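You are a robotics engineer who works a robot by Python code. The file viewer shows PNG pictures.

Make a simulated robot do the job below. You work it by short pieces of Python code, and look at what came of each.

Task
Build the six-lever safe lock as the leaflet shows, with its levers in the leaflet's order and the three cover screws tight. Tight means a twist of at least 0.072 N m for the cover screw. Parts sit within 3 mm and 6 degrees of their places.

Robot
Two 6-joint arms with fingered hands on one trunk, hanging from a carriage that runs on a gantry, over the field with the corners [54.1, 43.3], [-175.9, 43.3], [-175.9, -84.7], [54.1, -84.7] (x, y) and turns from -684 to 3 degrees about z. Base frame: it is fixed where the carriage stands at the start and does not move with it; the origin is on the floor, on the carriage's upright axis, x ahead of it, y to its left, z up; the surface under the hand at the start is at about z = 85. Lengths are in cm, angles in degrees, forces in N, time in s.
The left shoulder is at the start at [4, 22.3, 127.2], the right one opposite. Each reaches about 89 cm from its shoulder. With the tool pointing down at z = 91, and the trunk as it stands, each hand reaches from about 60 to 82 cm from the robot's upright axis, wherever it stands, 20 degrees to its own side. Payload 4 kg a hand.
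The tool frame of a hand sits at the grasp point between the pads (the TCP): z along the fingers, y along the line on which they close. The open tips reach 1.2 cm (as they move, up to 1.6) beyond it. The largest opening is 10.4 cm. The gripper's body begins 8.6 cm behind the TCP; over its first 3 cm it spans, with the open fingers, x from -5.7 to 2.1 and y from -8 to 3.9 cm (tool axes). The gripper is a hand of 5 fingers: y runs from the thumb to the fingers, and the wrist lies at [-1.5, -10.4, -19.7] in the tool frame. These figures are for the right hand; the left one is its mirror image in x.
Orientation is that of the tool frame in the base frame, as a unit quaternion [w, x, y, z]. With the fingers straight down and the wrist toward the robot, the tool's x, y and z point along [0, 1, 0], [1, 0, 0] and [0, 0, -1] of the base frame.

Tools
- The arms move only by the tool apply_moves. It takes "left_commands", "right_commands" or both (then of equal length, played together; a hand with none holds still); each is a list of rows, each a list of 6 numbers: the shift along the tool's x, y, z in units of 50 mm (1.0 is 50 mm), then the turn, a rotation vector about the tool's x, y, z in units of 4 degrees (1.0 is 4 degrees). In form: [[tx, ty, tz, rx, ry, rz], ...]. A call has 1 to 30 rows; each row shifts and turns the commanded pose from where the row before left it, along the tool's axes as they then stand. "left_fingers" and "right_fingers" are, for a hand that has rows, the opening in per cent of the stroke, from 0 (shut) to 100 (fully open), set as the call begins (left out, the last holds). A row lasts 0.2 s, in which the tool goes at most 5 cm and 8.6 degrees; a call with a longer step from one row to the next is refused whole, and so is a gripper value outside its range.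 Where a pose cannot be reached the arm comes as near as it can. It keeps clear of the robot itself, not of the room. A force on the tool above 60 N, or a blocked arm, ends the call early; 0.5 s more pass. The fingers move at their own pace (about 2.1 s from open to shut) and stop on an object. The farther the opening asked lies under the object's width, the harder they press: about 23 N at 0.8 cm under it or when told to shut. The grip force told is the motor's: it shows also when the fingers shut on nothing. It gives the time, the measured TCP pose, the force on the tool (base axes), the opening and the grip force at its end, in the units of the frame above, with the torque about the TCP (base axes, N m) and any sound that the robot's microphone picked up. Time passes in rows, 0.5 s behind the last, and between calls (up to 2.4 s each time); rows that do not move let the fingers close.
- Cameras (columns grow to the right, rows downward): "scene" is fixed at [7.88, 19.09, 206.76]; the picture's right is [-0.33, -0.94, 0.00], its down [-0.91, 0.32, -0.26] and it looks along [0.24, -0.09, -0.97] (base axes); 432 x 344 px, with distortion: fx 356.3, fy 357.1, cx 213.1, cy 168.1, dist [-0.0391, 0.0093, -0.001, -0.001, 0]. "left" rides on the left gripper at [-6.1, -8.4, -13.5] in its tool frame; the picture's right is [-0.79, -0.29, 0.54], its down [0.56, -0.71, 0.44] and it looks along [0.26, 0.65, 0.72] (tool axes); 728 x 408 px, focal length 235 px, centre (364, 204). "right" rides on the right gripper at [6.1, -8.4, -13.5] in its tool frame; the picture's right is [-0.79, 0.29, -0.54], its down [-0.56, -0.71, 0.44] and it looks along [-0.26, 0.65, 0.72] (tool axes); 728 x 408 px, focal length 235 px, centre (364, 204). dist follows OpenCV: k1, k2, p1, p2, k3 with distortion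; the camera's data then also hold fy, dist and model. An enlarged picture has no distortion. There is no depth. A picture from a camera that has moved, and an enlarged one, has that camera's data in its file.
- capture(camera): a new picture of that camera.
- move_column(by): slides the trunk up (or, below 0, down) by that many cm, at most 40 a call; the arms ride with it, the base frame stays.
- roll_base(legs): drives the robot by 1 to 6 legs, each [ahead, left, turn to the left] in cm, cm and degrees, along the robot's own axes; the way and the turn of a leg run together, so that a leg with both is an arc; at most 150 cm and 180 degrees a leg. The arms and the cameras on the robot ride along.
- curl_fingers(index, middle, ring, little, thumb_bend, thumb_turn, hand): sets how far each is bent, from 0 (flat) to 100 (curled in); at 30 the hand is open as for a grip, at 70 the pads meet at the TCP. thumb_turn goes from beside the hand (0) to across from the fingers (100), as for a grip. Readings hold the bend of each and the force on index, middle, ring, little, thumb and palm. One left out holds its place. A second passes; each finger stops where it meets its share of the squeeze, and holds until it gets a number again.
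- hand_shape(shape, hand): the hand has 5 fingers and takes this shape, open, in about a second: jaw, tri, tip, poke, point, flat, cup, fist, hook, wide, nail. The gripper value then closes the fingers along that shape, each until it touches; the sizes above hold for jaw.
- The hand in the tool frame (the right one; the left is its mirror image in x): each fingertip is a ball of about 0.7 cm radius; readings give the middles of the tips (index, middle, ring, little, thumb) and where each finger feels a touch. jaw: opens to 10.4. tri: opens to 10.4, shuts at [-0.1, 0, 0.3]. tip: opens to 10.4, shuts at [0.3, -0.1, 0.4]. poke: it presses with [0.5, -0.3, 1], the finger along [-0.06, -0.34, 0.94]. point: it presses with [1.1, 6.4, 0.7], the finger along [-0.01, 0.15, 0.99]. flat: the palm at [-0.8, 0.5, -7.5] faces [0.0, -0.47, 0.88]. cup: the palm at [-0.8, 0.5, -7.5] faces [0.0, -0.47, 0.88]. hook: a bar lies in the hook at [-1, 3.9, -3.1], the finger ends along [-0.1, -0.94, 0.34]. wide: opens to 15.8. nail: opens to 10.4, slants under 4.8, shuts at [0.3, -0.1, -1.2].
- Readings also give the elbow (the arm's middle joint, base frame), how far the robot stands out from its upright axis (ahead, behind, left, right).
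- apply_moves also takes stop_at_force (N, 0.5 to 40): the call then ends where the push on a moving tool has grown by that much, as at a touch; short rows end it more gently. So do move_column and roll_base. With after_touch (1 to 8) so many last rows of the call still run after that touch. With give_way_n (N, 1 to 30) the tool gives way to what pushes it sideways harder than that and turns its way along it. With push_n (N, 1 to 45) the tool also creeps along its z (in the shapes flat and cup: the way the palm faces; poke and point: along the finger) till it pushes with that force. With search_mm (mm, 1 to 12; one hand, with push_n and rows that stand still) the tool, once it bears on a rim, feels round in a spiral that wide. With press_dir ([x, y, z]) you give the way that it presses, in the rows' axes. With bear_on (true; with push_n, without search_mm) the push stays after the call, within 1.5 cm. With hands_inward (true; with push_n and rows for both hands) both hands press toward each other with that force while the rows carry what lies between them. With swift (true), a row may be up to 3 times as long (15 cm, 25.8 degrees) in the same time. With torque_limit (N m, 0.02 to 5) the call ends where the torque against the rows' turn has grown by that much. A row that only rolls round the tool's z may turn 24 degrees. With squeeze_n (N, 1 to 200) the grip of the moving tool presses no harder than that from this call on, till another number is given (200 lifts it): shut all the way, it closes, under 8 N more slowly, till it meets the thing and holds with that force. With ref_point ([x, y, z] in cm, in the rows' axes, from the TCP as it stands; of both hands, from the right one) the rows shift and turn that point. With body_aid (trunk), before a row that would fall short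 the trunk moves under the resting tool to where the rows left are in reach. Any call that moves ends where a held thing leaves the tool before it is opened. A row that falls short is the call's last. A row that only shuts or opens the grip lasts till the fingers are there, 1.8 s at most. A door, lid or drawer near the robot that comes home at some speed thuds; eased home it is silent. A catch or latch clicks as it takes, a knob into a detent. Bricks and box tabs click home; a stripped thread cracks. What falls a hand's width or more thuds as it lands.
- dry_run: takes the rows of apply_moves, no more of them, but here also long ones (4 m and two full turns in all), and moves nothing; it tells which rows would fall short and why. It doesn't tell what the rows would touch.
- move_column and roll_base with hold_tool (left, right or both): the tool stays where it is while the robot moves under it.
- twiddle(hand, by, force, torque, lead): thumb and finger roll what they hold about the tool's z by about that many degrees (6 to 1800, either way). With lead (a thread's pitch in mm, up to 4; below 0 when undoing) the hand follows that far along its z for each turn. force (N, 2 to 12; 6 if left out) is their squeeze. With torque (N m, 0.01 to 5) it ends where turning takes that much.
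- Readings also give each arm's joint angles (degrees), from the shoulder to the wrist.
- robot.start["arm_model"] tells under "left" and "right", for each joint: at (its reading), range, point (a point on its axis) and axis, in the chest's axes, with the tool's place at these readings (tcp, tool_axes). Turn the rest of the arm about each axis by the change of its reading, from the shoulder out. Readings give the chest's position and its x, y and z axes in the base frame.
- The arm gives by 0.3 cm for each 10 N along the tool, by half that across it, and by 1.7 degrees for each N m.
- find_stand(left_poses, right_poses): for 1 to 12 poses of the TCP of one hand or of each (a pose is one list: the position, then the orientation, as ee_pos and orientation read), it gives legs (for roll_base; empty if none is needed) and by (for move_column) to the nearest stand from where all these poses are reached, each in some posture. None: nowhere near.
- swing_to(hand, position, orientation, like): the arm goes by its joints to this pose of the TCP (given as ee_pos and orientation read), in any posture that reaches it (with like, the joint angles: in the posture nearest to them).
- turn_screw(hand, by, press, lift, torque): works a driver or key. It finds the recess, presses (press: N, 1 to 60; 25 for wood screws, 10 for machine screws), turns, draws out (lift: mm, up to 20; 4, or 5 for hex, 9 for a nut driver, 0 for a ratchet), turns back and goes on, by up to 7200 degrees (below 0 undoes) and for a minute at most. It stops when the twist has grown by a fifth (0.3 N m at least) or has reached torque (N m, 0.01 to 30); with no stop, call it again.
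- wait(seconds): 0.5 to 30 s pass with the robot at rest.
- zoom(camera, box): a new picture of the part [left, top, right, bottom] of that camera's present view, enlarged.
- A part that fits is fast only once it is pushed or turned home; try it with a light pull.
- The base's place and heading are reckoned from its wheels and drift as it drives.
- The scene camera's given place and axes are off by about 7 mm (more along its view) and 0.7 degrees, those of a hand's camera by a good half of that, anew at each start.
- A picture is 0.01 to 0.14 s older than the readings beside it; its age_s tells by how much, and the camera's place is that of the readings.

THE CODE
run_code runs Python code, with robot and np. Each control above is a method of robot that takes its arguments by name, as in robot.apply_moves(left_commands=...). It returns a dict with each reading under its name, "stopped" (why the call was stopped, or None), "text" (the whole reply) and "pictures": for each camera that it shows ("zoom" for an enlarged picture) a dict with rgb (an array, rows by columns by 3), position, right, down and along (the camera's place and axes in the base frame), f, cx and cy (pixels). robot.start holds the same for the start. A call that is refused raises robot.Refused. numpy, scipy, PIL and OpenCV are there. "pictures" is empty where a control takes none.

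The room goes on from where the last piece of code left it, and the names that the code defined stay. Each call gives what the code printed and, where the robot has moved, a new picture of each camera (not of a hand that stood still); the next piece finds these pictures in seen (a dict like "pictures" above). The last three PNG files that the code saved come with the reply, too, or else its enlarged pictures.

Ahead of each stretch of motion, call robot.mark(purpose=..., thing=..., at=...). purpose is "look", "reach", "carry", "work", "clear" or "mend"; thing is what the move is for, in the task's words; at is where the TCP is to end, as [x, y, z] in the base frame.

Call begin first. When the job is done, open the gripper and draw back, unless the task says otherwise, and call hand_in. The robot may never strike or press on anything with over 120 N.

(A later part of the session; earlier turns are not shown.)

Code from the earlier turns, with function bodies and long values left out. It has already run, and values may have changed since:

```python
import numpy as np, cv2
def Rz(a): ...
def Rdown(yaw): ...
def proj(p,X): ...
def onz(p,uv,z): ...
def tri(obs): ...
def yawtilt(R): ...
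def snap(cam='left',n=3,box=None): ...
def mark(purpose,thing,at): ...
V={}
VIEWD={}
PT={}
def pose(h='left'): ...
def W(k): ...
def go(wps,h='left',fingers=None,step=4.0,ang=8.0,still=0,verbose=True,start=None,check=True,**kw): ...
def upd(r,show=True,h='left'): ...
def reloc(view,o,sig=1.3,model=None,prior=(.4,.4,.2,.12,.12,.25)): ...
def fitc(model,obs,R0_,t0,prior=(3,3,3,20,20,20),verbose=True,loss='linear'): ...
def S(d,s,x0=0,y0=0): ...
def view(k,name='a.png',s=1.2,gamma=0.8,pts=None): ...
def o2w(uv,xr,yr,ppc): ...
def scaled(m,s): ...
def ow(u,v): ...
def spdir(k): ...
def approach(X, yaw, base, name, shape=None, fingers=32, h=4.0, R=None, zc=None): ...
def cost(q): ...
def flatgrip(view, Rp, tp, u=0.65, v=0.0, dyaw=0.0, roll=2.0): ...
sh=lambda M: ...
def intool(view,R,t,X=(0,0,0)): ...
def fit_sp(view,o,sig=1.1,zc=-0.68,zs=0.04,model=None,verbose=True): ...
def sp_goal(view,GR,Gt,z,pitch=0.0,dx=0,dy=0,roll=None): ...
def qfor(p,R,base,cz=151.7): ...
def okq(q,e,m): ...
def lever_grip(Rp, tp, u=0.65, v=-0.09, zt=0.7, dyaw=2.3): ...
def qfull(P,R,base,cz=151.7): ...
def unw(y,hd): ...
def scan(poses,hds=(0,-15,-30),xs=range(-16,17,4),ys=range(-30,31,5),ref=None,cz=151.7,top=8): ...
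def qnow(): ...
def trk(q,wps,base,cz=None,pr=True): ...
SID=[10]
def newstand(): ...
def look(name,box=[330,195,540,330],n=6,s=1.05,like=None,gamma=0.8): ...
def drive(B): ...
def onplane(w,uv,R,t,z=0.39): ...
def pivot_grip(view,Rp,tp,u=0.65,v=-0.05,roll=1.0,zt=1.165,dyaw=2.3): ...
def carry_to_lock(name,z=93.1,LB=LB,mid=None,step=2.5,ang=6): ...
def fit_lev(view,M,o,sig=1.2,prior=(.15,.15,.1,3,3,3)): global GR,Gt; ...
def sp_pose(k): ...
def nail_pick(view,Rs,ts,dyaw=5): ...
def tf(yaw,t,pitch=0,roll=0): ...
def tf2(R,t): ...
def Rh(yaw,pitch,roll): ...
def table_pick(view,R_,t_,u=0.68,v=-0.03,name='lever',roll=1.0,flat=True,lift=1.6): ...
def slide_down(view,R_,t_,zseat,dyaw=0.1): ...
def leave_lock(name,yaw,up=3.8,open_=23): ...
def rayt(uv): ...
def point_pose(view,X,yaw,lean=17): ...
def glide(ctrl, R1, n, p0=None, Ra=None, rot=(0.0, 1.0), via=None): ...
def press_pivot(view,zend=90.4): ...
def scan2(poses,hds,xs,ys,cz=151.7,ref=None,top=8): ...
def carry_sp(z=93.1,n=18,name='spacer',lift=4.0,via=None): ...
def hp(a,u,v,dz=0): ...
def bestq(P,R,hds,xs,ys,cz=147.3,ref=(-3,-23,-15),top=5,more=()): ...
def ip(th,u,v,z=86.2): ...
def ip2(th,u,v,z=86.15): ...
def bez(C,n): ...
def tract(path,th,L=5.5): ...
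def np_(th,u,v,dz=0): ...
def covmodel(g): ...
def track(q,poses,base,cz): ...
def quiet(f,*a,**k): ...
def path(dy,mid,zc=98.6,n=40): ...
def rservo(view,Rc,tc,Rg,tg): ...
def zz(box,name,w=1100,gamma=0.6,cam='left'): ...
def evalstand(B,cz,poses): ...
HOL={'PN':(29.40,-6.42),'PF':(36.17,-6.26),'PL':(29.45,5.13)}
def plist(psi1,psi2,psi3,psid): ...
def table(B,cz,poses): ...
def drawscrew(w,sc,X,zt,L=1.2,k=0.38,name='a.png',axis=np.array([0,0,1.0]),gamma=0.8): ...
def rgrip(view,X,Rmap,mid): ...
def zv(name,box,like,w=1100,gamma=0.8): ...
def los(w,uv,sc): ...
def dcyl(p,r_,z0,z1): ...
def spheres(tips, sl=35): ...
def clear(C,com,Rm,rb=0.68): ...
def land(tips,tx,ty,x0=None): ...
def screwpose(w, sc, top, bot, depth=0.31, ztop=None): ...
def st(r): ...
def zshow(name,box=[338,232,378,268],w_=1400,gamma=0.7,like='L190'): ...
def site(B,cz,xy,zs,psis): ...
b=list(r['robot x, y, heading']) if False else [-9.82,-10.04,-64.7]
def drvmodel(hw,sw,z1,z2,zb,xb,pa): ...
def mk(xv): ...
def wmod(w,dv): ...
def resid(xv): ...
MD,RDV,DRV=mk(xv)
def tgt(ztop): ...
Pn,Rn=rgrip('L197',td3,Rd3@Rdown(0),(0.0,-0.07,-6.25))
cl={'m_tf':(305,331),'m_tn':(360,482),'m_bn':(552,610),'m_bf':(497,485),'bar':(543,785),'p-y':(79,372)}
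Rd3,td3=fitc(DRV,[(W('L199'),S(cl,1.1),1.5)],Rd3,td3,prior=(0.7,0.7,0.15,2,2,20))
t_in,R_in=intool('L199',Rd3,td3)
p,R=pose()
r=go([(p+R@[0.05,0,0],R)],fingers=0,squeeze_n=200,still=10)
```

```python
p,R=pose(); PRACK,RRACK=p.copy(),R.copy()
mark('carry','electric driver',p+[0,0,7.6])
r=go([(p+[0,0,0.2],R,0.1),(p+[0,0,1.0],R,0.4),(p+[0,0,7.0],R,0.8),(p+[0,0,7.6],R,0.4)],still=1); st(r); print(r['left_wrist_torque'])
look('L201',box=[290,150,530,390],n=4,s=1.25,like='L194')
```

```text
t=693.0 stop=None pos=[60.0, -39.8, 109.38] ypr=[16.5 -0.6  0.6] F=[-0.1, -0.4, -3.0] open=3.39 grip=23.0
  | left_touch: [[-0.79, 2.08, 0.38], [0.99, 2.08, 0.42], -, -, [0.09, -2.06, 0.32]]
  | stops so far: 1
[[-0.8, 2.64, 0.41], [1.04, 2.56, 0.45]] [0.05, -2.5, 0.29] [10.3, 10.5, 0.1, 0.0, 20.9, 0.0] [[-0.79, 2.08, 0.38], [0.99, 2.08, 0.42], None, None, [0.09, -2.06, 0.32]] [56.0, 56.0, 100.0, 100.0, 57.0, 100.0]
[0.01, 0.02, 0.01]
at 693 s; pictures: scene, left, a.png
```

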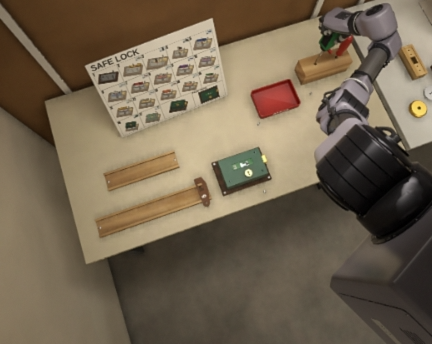

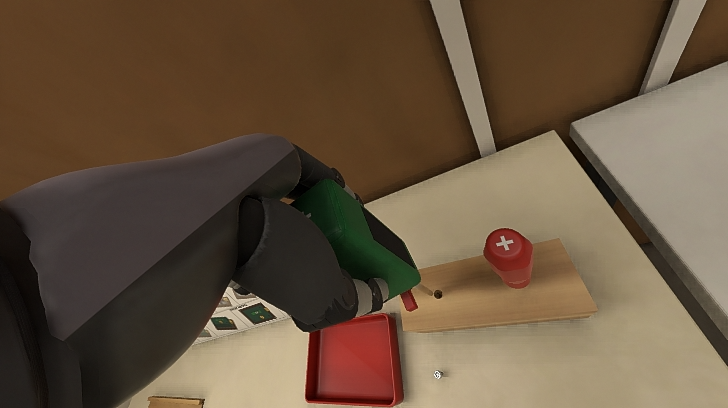

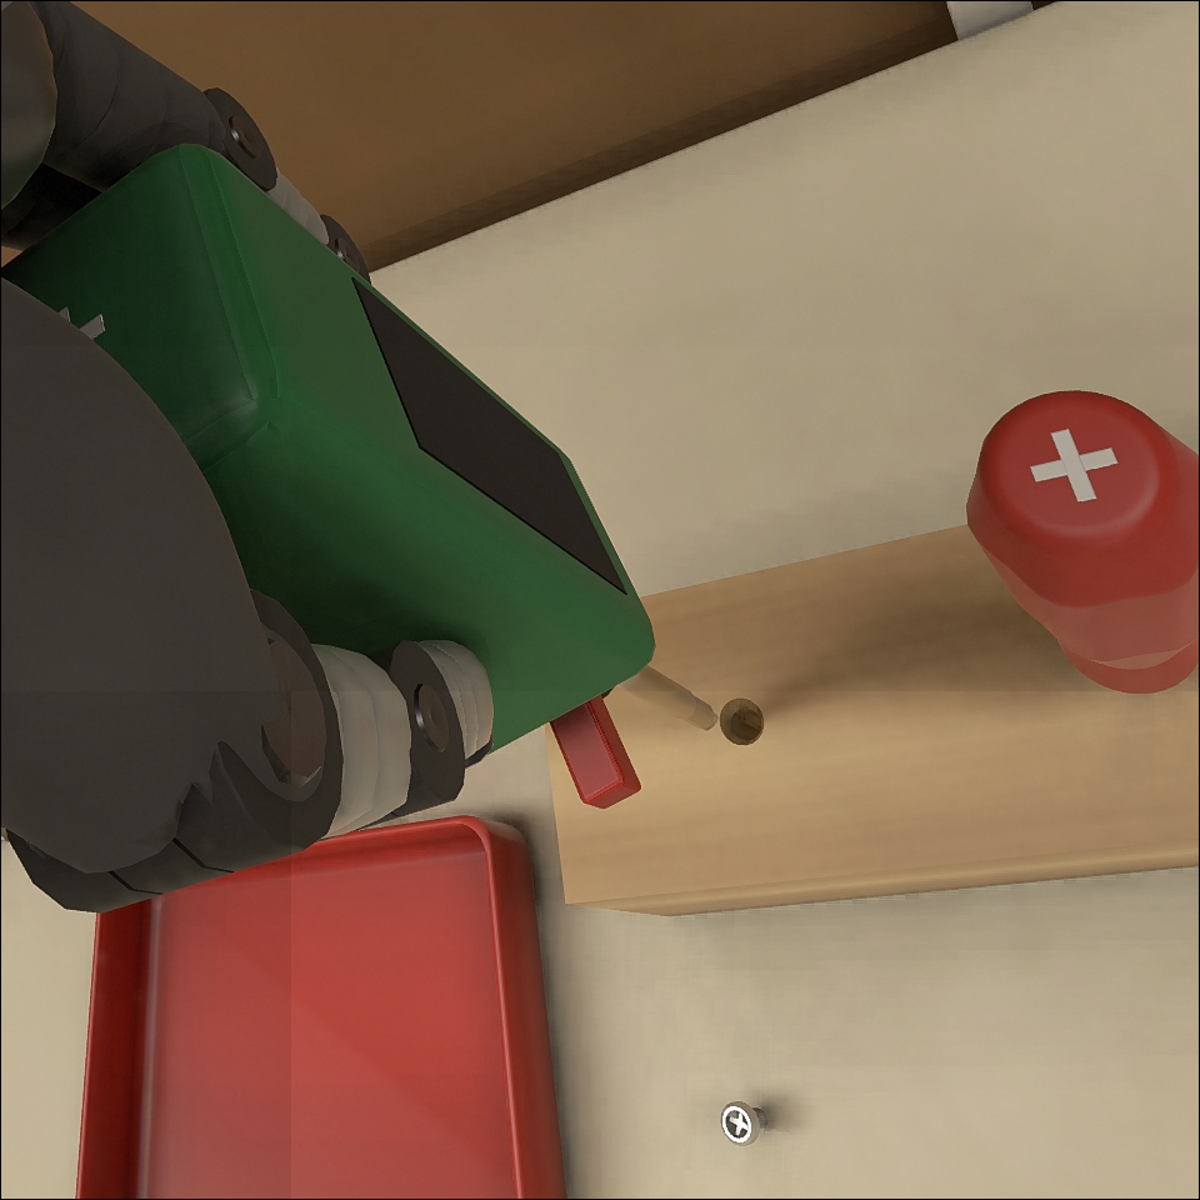

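```python
sc=zshow('Z16',box=[405,275,455,305],gamma=0.6,like='L194')
V['S43']=snap('scene',2,box=[305,35,340,68]); V['S43']['stand']=SID[0]
z=robot.zoom(camera='scene',box=[305,35,340,68])['pictures']['zoom']; V['S43'].update({k:z[k] for k in ['rgb','position','right','down','along','f','cx','cy']})
ws=W('S43'); view('S43',name='b.png',s=1100/ws['rgb'].shape[1],pts=[PT['rkhG'],PT['rkhR']])
```

```text
at 693 s; pictures: a.png, b.png
```

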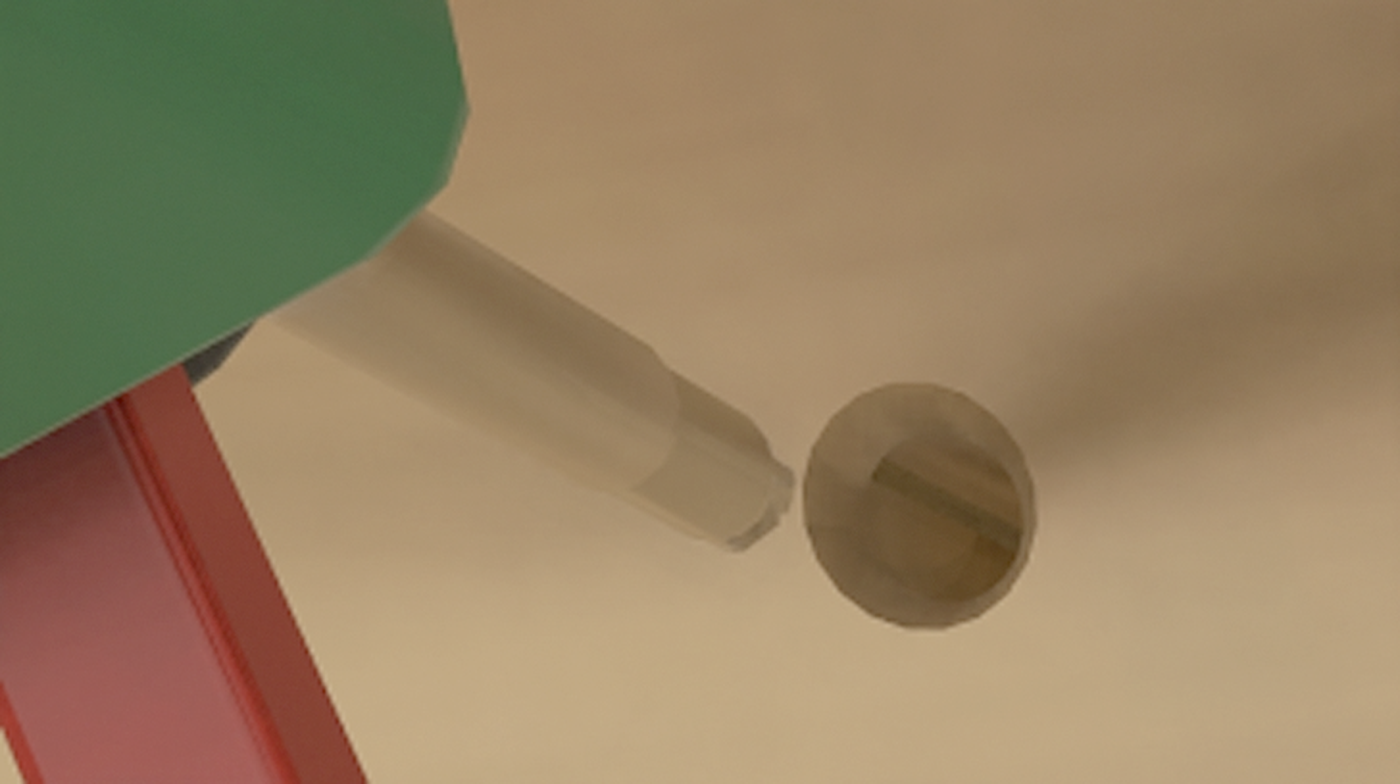

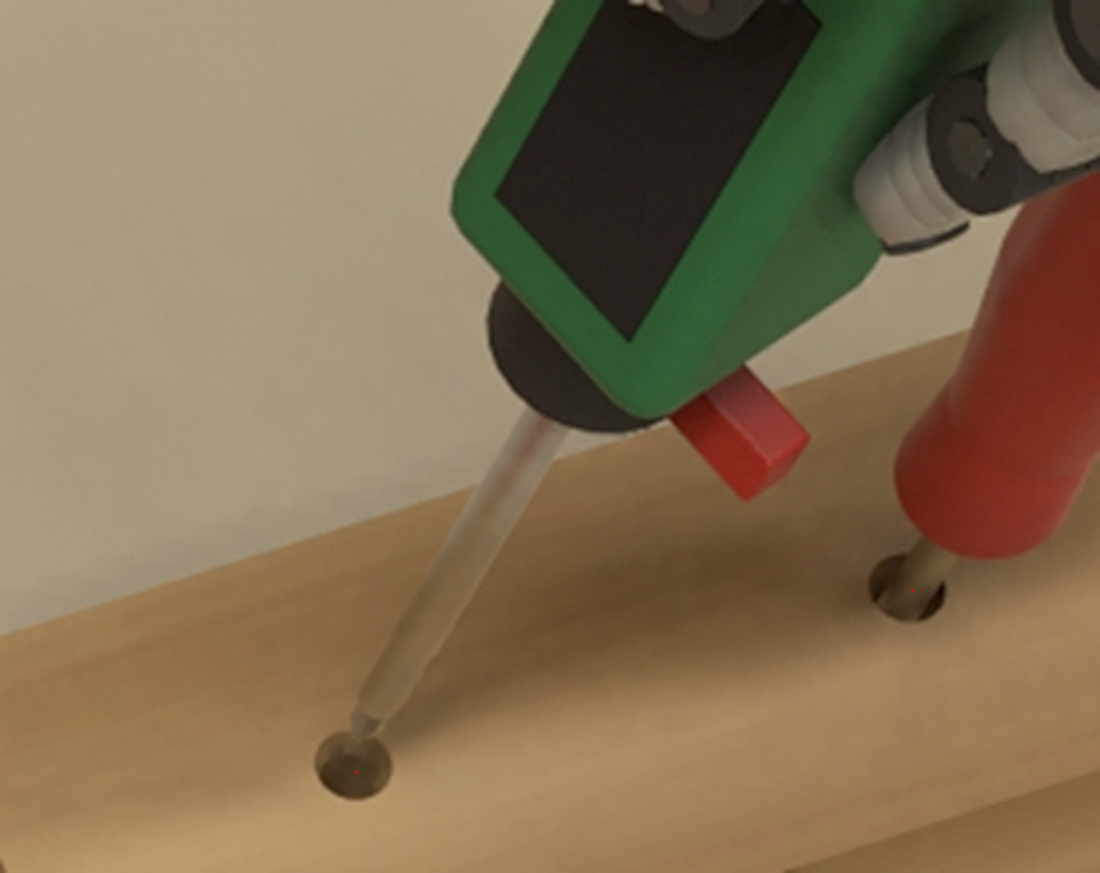

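```python
reloc('L201',S({'rktNL':(566,904),'rkbNL':(668,916),'rkscr':(737,1124),'rkhG':(742,721),'rkred':(1074,465)},1.25),prior=(0.5,0.5,0.2,0.25,0.25,0.4))
VIEWD['Z16']=VIEWD['L201'].copy()
wz=W('Z16'); ws=W('S43'); ss=1100/ws['rgb'].shape[1]
dz=proj(wz,[PT['rkhG']])[0]*sc-[920,505]; ds=proj(ws,[PT['rkhG']])[0]*ss-[354,766]; print(dz,ds)
Xtip,e=tri([(wz,(np.array([762,508])+dz)/sc),(ws,(np.array([357,739])+ds)/ss)]); print(Xtip,e)
print('tip in tool',wz['tR'].T@(Xtip-wz['tp']))
cl={'m_tf':(352,277),'m_tn':(420,447),'m_bn':(627,595),'m_bf':(559,449),'bar':(617,796),'p-y':(104,322),'p+x':(65,310)}
Rd4,td4=fitc(DRV,[(W('L201'),S(cl,1.25),1.5),(ws,{k:(np.array(v_)+ds)/ss for k,v_ in {'s_bf':(496,195),'s_bn':(628,342),'bar':(778,468)}.items()},2.0)],Rd3,td3+[0,0,7.6],prior=(0.7,0.7,0.3,2,2,20))
t_in,R_in=intool('L201',Rd4,td4); print(t_in,R_in)
print('tip in driver',Rd4.T@(Xtip-td4))
```

```text
reloc L201 [-0.154  0.147 -0.023 -0.063  0.094  0.074] px [1.4 1.3 0.5 3.1 0.5]
[-8.8   15.363] [2.982 6.537]
[ 59.633 -38.988  93.529] [0.008600398541064468, 0.00860039854106905]
tip in tool [ 0.459 -0.043 15.632]
t [ 59.733 -40.07  115.313] ypr [17.568 -0.743  2.527] rms 1.56 max 3.5 sd [0.03 0.03 0.03 0.2  0.16 0.35]
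[-0.378 -0.064 -6.163] [[ 0.018  0.999 -0.034]
 [ 1.    -0.018 -0.003]
 [-0.004 -0.034 -0.999]]
tip in driver [ -0.051   0.1   -21.811]
at 693 s; pictures: none, as the robot has not moved
```

```python
TIPT=wz['tR'].T@(Xtip-wz['tp']); AXT=-R_in[:,2]; RIN=R_in.copy()
sc=zshow('Z17',box=[418,362,458,388],gamma=0.8,like='L201')
```

```text
at 693 s; pictures: a.png
```

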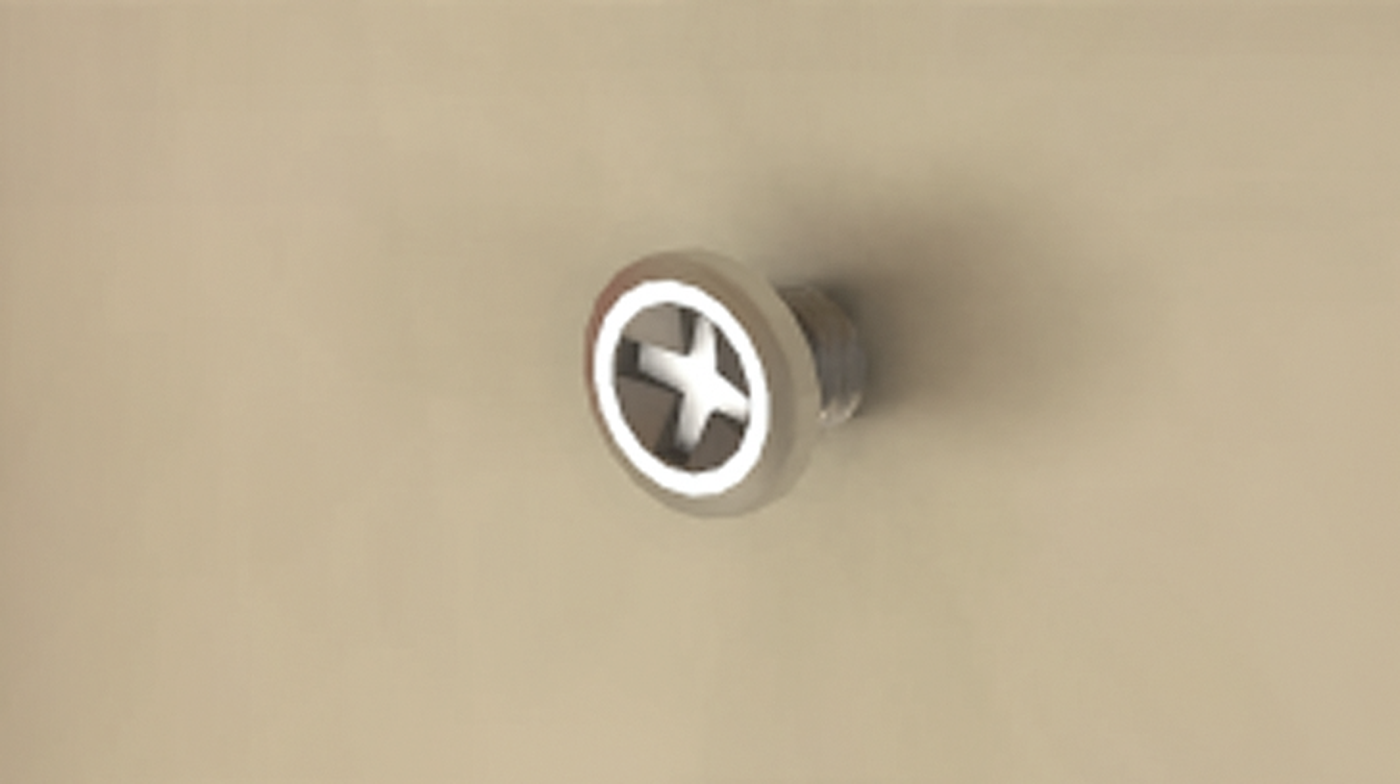

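```python
w=W('Z17'); ZH=87.12
def crossyaw(w,sc,a1,a2,b1,b2,z=87.12):
    P=[onz(w,np.array(q)/sc,z)[0] for q in (a1,a2,b1,b2)]
    y1=np.degrees(np.arctan2(*(P[1]-P[0])[[1,0]])); y2=np.degrees(np.arctan2(*(P[3]-P[2])[[1,0]]))
    return (y1+45)%90-45,(y2+45)%90-45,np.linalg.norm(P[1]-P[0]),np.linalg.norm(P[3]-P[2])
print(crossyaw(w,sc,(617,356),(748,415),(692,310),(674,464)))
S3=onz(w,np.array([681,387])/sc,ZH)[0]; print(S3,PT['scr3'])
for yw in (-20,-15,0,20): print(yw,table(b,159.9,[((51.7,-35.7,102.5),Rdown(yw)),((51.7,-35.7,110),Rdown(yw)),((*HOL['PF'],108),Rdown(yw)),((*HOL['PF'],111.5),Rdown(yw)),((*HOL['PN'],108),Rdown(yw)),((*HOL['PN'],111),Rdown(yw))]))
```

```text
(np.float64(-21.66770945635234), np.float64(-20.362154012026878), np.float64(0.5514448007555126), np.float64(0.5484814060740126))
[ 51.635 -35.691  87.12 ] [ 51.645 -35.711  87.12 ]
-20  [36 J2=13 J4=73 J6=-54] [39 J2=16 J4=89 J6=-68] [6 J2=31 J4=120 J6=-49] [0 J2=41 J4=127 J6=-54] [6 J2=11 J4=124 J6=-46] [3 J2=13 J4=130 J6=-50]
-15  [35 J2=12 J4=72 J6=-57] [37 J2=14 J4=87 J6=-70] [8 J2=29 J4=121 J6=-53] [2 J2=36 J4=128 J6=-58] [7 J2=9 J4=124 J6=-50] [5 J2=10 J4=130 J6=-54]
0  [32 J2=9 J4=67 J6=-64] [34 J2=11 J4=83 J6=-77] [13 J2=22 J4=122 J6=-65] [10 J2=27 J4=129 J6=-70] [12 J2=3 J4=124 J6=-60] [10 J2=3 J4=130 J6=-64]
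20  [30 J2=7 J4=59 J6=-74] [28 J2=9 J4=75 J6=-86] [21 J2=16 J4=121 J6=-81] [15 J2=19 J4=128 J6=-86] [18 J2=-1 J4=123 J6=-75] [14 J2=-1 J4=129 J6=-79]
at 693 s; pictures: none, as the robot has not moved
```

```python
def drvpose(view,X,yaw):
    # raw tool pose that puts the tip at the map point X with the driver upright and turned to yaw
    Rmap=Rz(yaw)@RIN.T
    return rgrip(view,X,Rmap,TIPT)
def tipglide(ctrl,R1,n,rot=(0,1)):
    # like glide, but the control points are those of the tip (raw frame)
    p,R=pose(); out=glide(ctrl,R1,n,p0=p+R@TIPT,Ra=R,rot=rot)
    return [(P-Rr@TIPT,Rr,s_) for P,Rr,s_ in out]
Pa,Ra_=drvpose('L201',S3+[0,0,1.2],-21); Ta=Pa+Ra_@TIPT; p,R=pose(); T0=p+R@TIPT
print(T0,Ta,yawtilt(Ra_))
wps=tipglide([T0*[1,1,0]*0.3+Ta*[1,1,0]*0.7+[0,0,T0[2]+1.8],Ta+[0,0,5],Ta],Ra_,16,rot=(0,0.8))
print([np.round(P+Rr@TIPT,1).tolist() for P,Rr,_ in wps])
mark('reach','cover screw',Pa-[0,0,1.5])
r=go(wps,ang=8.5,still=1); st(r)
def sz(name,box,pts=None,out='b.png',w_=1100):
    V[name]=snap('scene',2,box=box); V[name]['stand']=SID[0]
    z=robot.zoom(camera='scene',box=box)['pictures']['zoom']; V[name].update({k:z[k] for k in ['rgb','position','right','down','along','f','cx','cy']})
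    ws=W(name); s_=w_/ws['rgb'].shape[1]; view(name,name=out,s=s_,pts=pts if pts is not None else [PT['rkhG']]); return s_
sc=zshow('Z18',box=[410,277,456,303],gamma=0.8,like='L201')
ss=sz('S44',[297,68,327,98],pts=[S3,S3-[0,0,1.67]])
```

```text
[ 59.813 -39.117  93.553] [ 51.828 -35.804  88.334] [-22.093   0.13   -1.846]
[[59.4, -39.0, 93.7], [58.8, -38.7, 93.8], [58.0, -38.4, 94.0], [57.1, -38.0, 94.2], [56.2, -37.6, 94.2], [55.3, -37.2, 94.1], [54.5, -36.9, 93.9], [53.7, -36.6, 93.5], [53.1, -36.3, 93.0], [52.6, -36.1, 92.3], [52.3, -36.0, 91.5], [52.1, -35.9, 90.7], [51.9, -35.8, 90.0], [51.9, -35.8, 89.3], [51.8, -35.8, 88.7], [51.8, -35.8, 88.3]]
t=696.6 stop=None pos=[51.94, -35.69, 104.12] ypr=[-22.3   0.3  -1.7] F=[-0.8, 0.6, -2.9] open=3.39 grip=22.9
  | left_touch: [[-0.82, 2.06, 0.44], [1.03, 2.11, 0.36], -, -, [-0.04, -2.1, 0.33]]
  | stops so far: 1
[[-0.8, 2.64, 0.41], [1.04, 2.56, 0.45]] [0.05, -2.5, 0.29] [10.3, 10.4, 0.1, 0.0, 20.8, 0.0] [[-0.82, 2.06, 0.44], [1.03, 2.11, 0.36], None, None, [-0.04, -2.1, 0.33]] [56.0, 56.0, 100.0, 100.0, 57.0, 100.0]
at 697 s; pictures: scene, left, a.png, b.png
```

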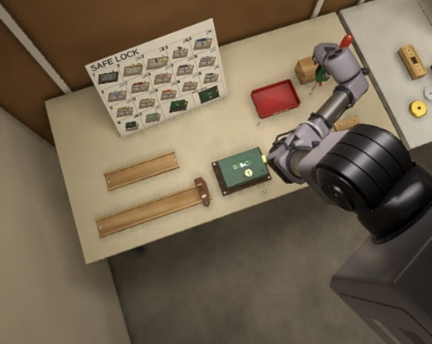

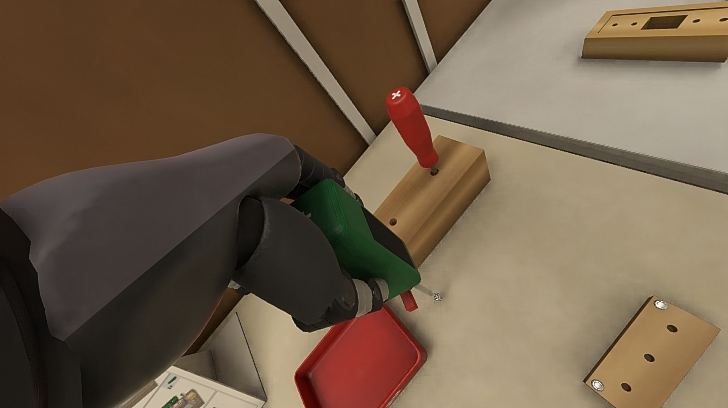

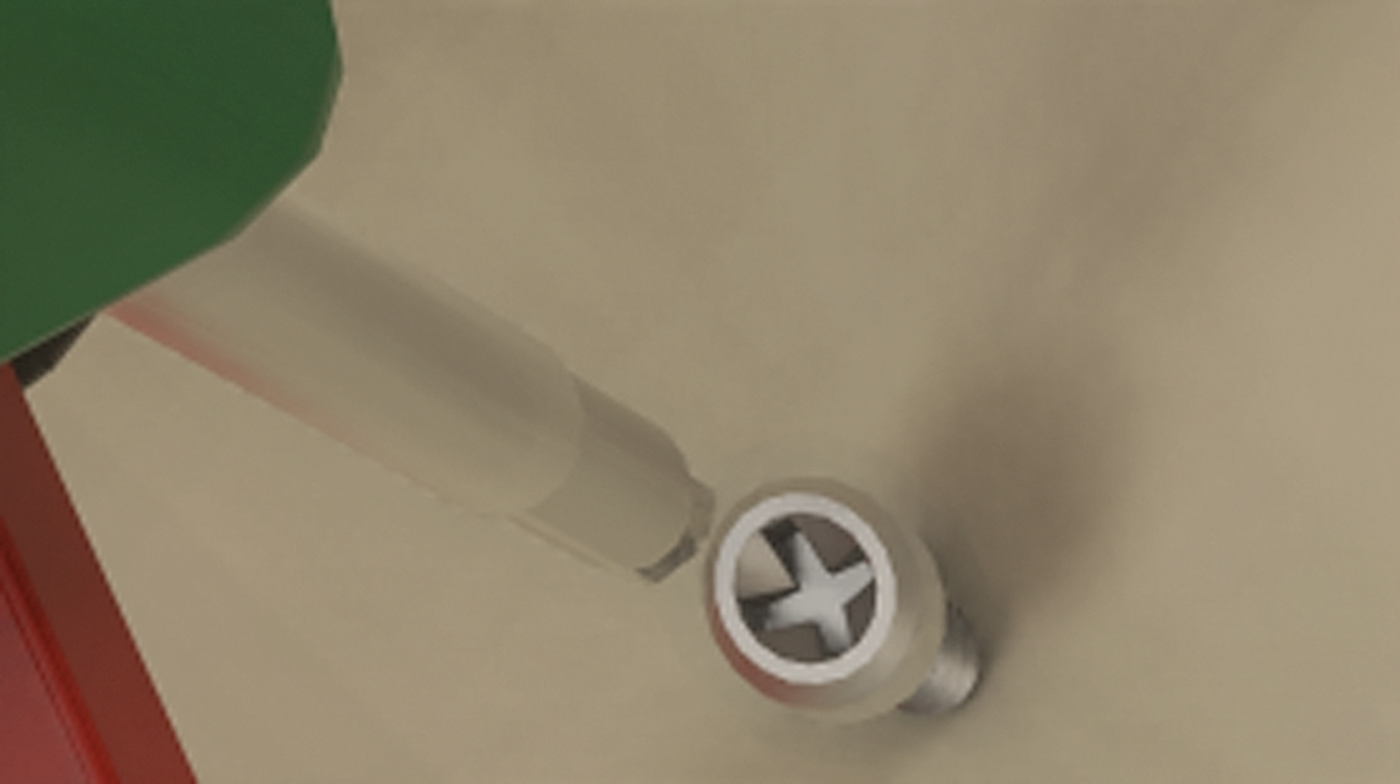

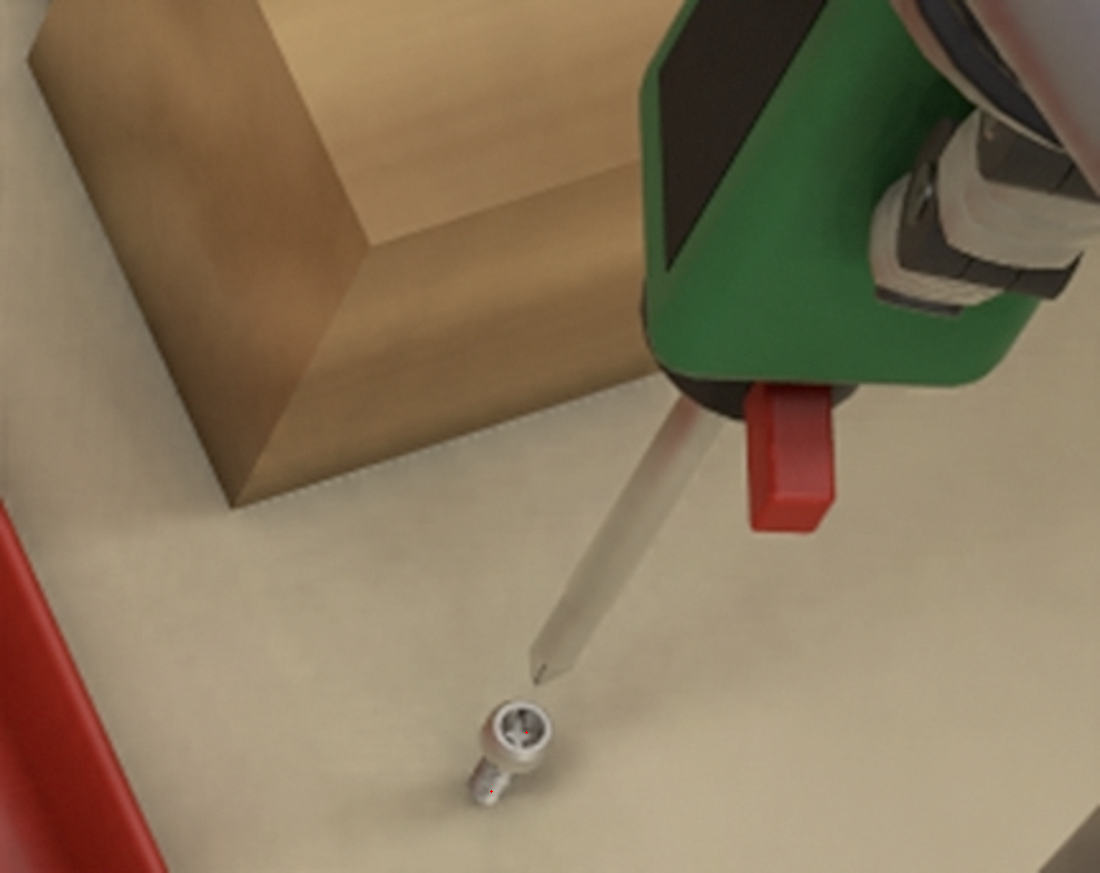

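```python
def rayw(w,uv,sc):
    d=w['along']+((uv[0]/sc-w['cx'])*w['right']+(uv[1]/sc-w['cy'])*w['down'])/w['f']; return w['position'],d/np.linalg.norm(d)
def bitoff(wz,sc,lz,cz_,ws,ss,ls,cs,ts,X):
    # lines lz, ls: two points on the shank's middle in each picture; cz_, cs: the mark X in each; ts: the tip in the scene picture
    dz=proj(wz,[X])[0]*sc-np.array(cz_); ds=proj(ws,[X])[0]*ss-np.array(cs)
    N=[];D=[]
    for w_,s_,l_,d_ in ((wz,sc,lz,dz),(ws,ss,ls,ds)):
        o,a1=rayw(w_,np.array(l_[0])+d_,s_); _,a2=rayw(w_,np.array(l_[1])+d_,s_); n_=np.cross(a1,a2); n_/=np.linalg.norm(n_); N.append(n_); D.append(n_@o)
    ax=np.cross(N[0],N[1]); ax/=-np.sign(ax[2])*np.linalg.norm(ax)
    o,a=rayw(ws,np.array(ts)+ds,ss); tip=o+a*(D[0]-N[0]@o)/(N[0]@a)
    P0=np.linalg.solve(np.array([N[0],N[1],[0,0,1]]),[D[0],D[1],X[2]])
    tz=np.linalg.solve(np.array([N[0],N[1],[0,0,1]]),[D[0],D[1],tip[2]])
    print('axis',np.round(ax,3),'at mark',np.round(P0-X,3),'tip',np.round(tip-X,3),np.round(tz-X,3),'shift px',np.round(dz),np.round(ds))
    return ax,P0-X,tz-X
ax,off,tp_=bitoff(W('Z18'),sc,((200,257),(650,502)),(806,588),W('S44'),ss,((700,412),(552,662)),(522,725),(538,685),S3)
ss2=sz('S45',[305,86,319,98],pts=[S3,S3-[0,0,1.67]])
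```

```text
axis [ 0.001 -0.006 -1.   ] at mark [0.087 0.019 0.   ] tip [0.091 0.026 0.964] [0.086 0.025 0.964] shift px [ 11. -13.] [5. 7.]
at 697 s; pictures: b.png
```

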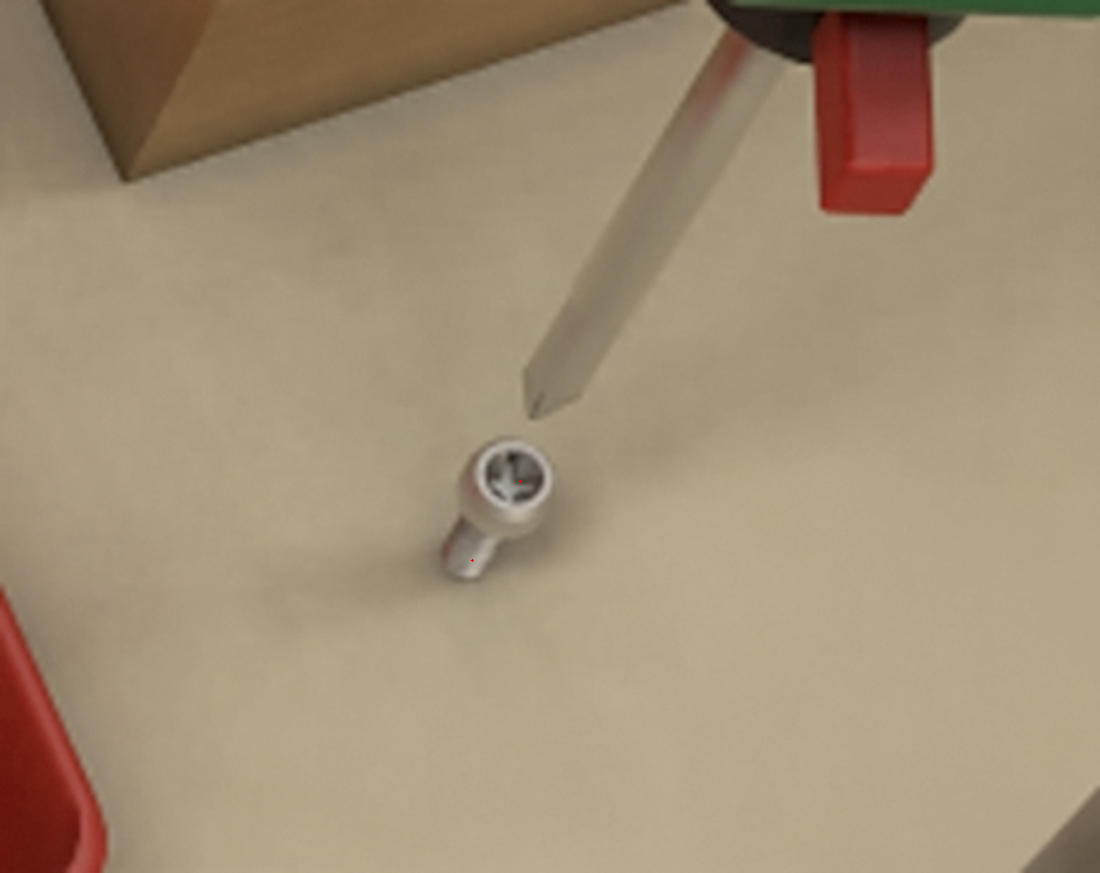

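```python
p,R=pose()
r=go([(p+[-0.09,-0.02,-0.75],R,0.2)],still=1)
sc=zshow('Z19',box=[410,277,456,303],gamma=0.8,like='L201')
ss=sz('S46',[305,86,319,98],pts=[S3,S3-[0,0,1.67]])
```

```text
t=697.6 stop=None pos=[51.79, -35.78, 103.45] ypr=[-22.3   0.2  -1.7] F=[-0.3, 1.0, -2.9] open=3.39 grip=22.8
  | left_touch: [[-0.77, 2.1, 0.33], [1.1, 2.08, 0.52], -, -, [-0.01, -2.09, 0.39]]
  | stops so far: 1
at 698 s; pictures: scene, left, a.png, b.png
```

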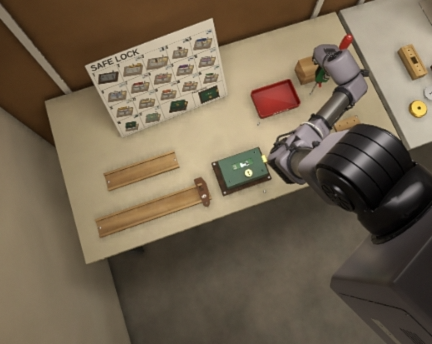

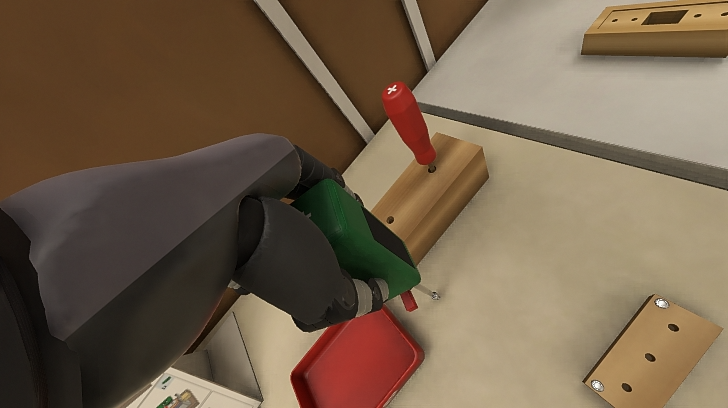

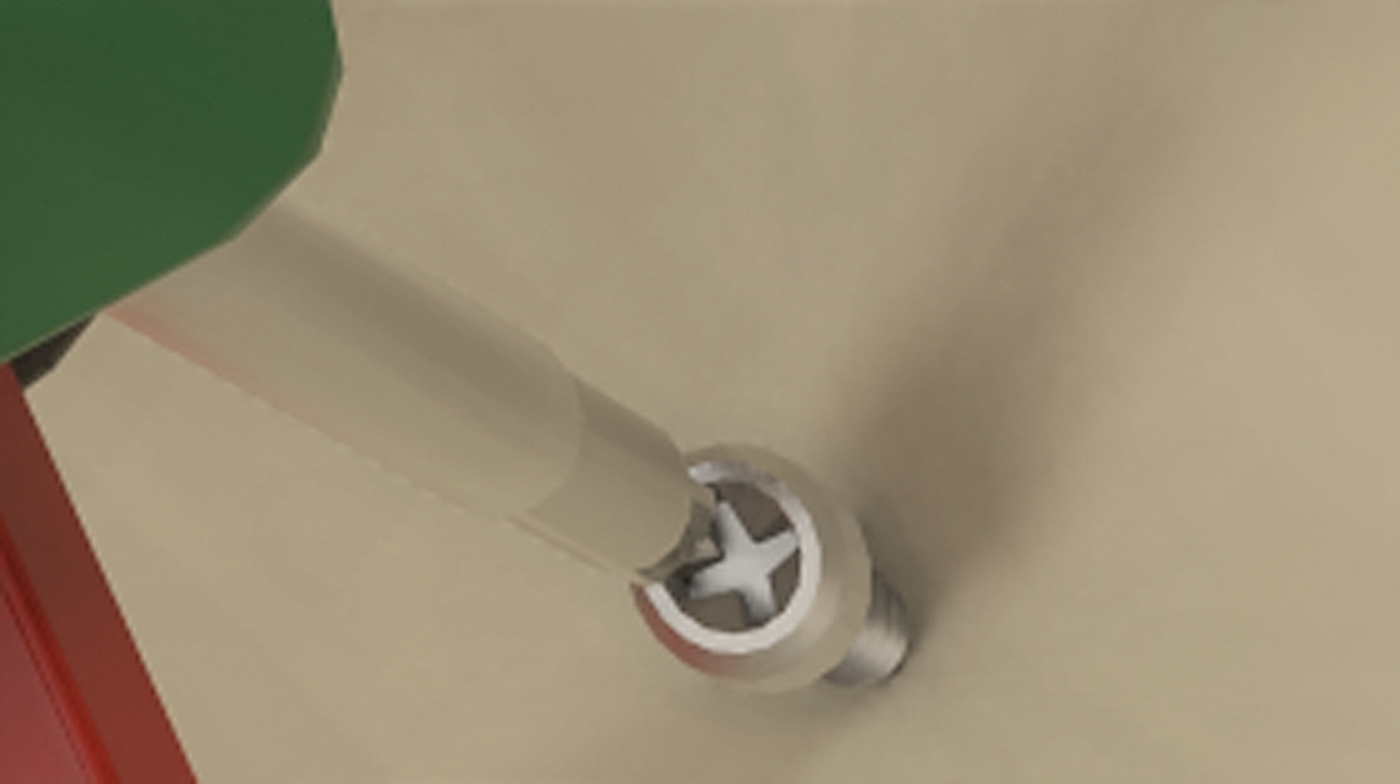

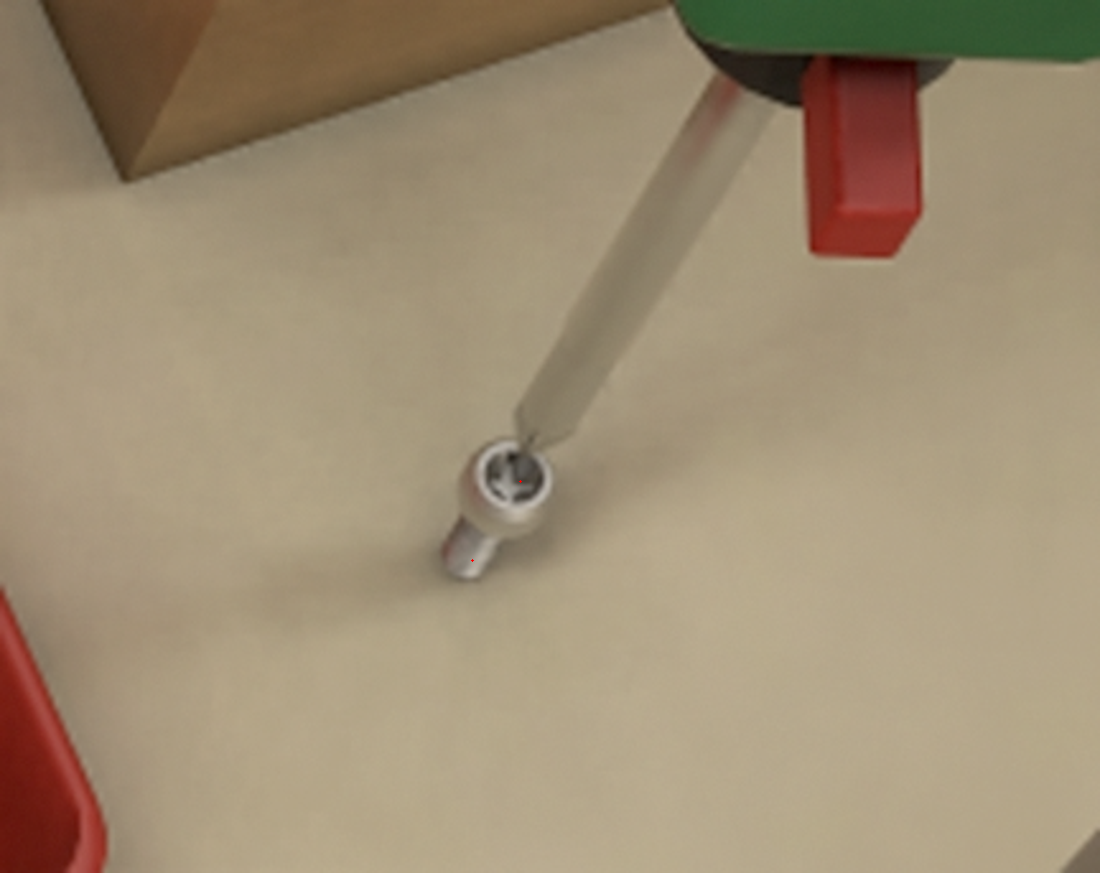

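```python
LZ=((200,257),(650,502))
ax,off,tp_=bitoff(W('Z19'),sc,LZ,(731,557),W('S46'),ss,((746,90),(545,425)),(515,475),(527,456),S3)
p,R=pose()
r=go([(p-off*[1,1,0]+[0,0,-0.15],R,0.1),(p-off*[1,1,0]+[0,0,-0.9],R,0.05)],stop_at_force=2.0); print(pose()[0]-p)
sc=zshow('Z20',box=[410,277,456,303],gamma=0.8,like='L201')
ss=sz('S47',[305,86,319,98],pts=[S3,S3-[0,0,1.67]])
```

```text
axis [ 0.004 -0.005 -1.   ] at mark [ 0.025 -0.032  0.   ] tip [ 0.019 -0.031  0.34 ] [ 0.024 -0.03   0.34 ] shift px [27.  2.] [5. 7.]
t=701.0 stop=stopped in row 15 (left hand): the force on the tool changed by as much as was asked; the commanded pose now lies on the row's line, as far along as the tool got pos=[51.84, -35.65, 102.84] ypr=[-22.3   0.2  -1.7] F=[0.1, -0.3, -2.9] open=3.39 grip=22.6
  | left_touch: [[-0.82, 2.06, 0.39], [0.94, 2.1, 0.43], -, -, [-0.01, -2.1, 0.23]]
  | stops so far: 1
  | stopped in row 15 (left hand): the force on the tool changed by as much as was asked; the commanded pose now lies on the row's line, as far along as the tool got
[-0.11   0.03  -0.792]
at 701 s; pictures: scene, left, a.png, b.png
```

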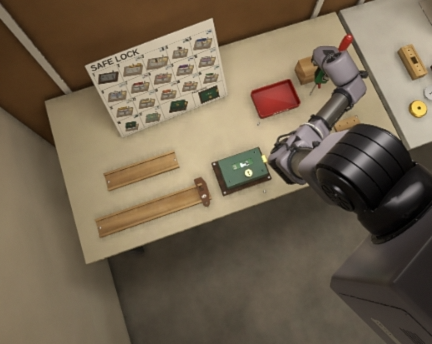

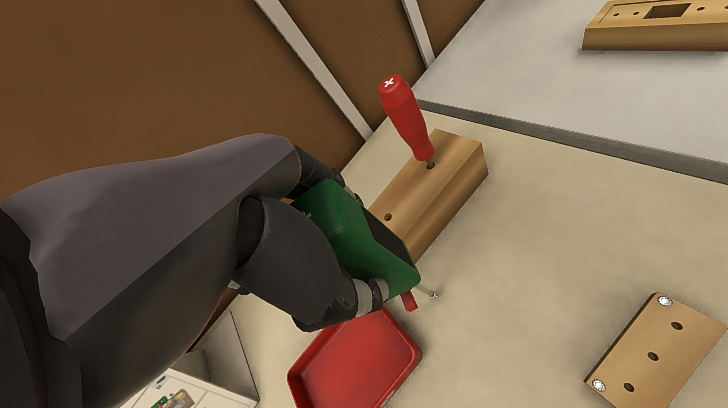

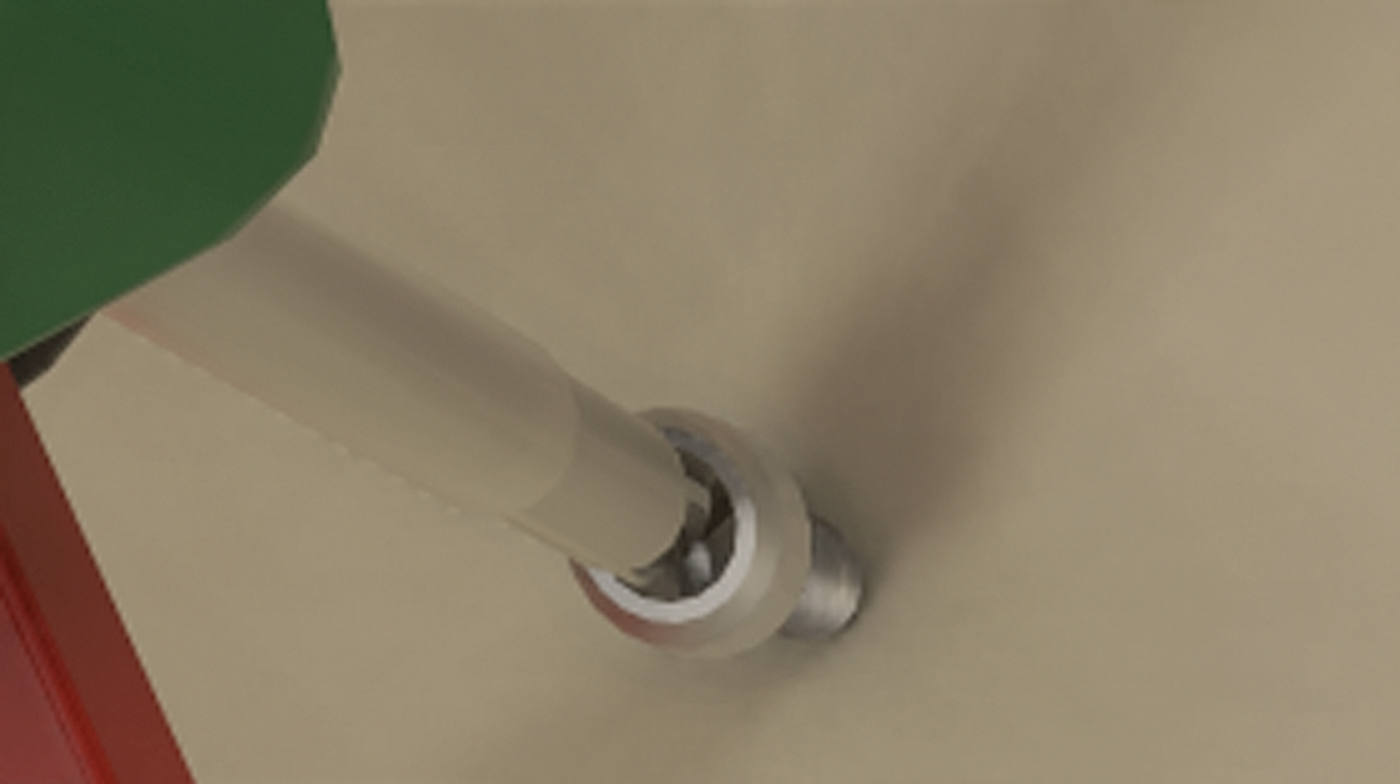

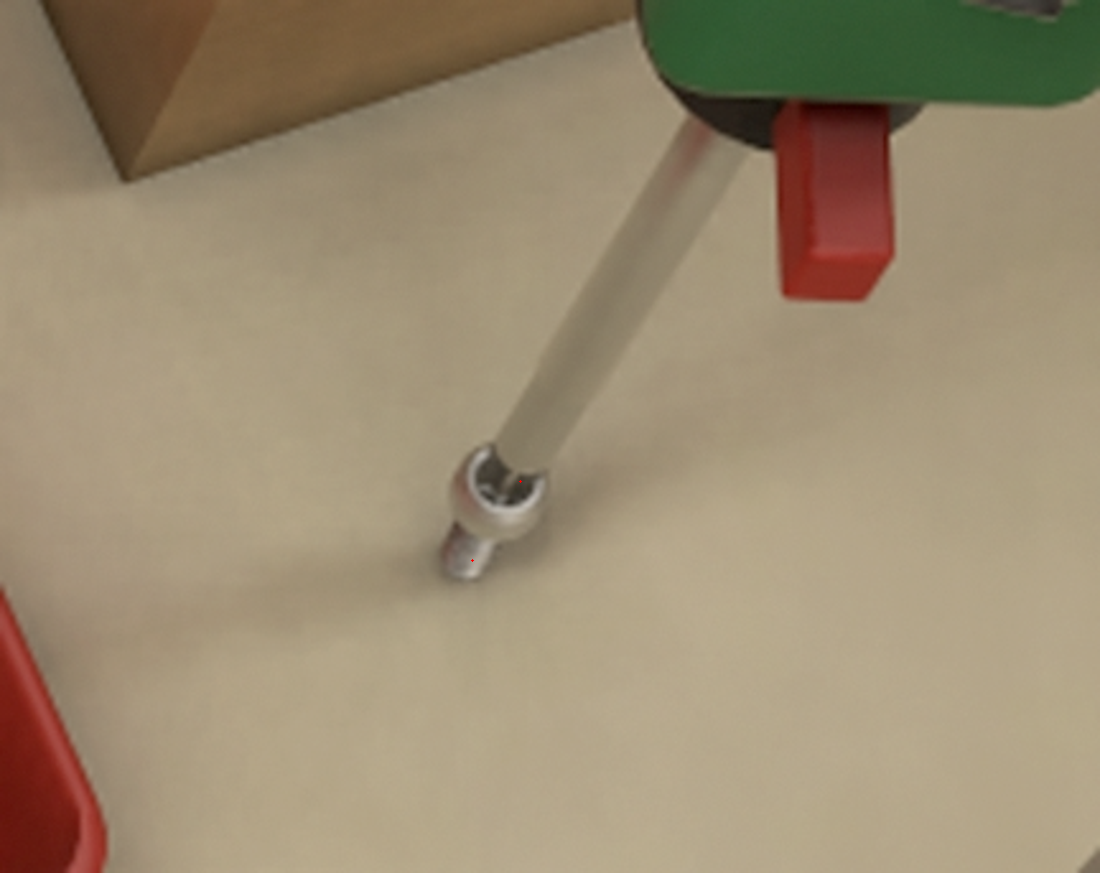

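```python
p,R=pose()
mark('carry','cover screw',p+[0,0,1.2])
r=go([(p+[0,0,0.4],R,0.1),(p+[0,0,1.2],R,0.27)],still=1)
sc=zshow('Z21',box=[410,277,456,303],gamma=0.8,like='L201')
ss=sz('S48',[305,86,319,98],pts=[S3,S3-[0,0,1.67]])
```

```text
t=702.8 stop=None pos=[51.82, -35.72, 104.07] ypr=[-22.3   0.2  -1.7] F=[0.2, 0.1, -3.4] open=3.4 grip=23.7
  | left_touch: [[-0.78, 2.17, 0.35], [0.99, 2.13, 0.38], -, -, [0.08, -2.14, 0.31]]
  | stops so far: 1
at 703 s; pictures: scene, left, a.png, b.png
```

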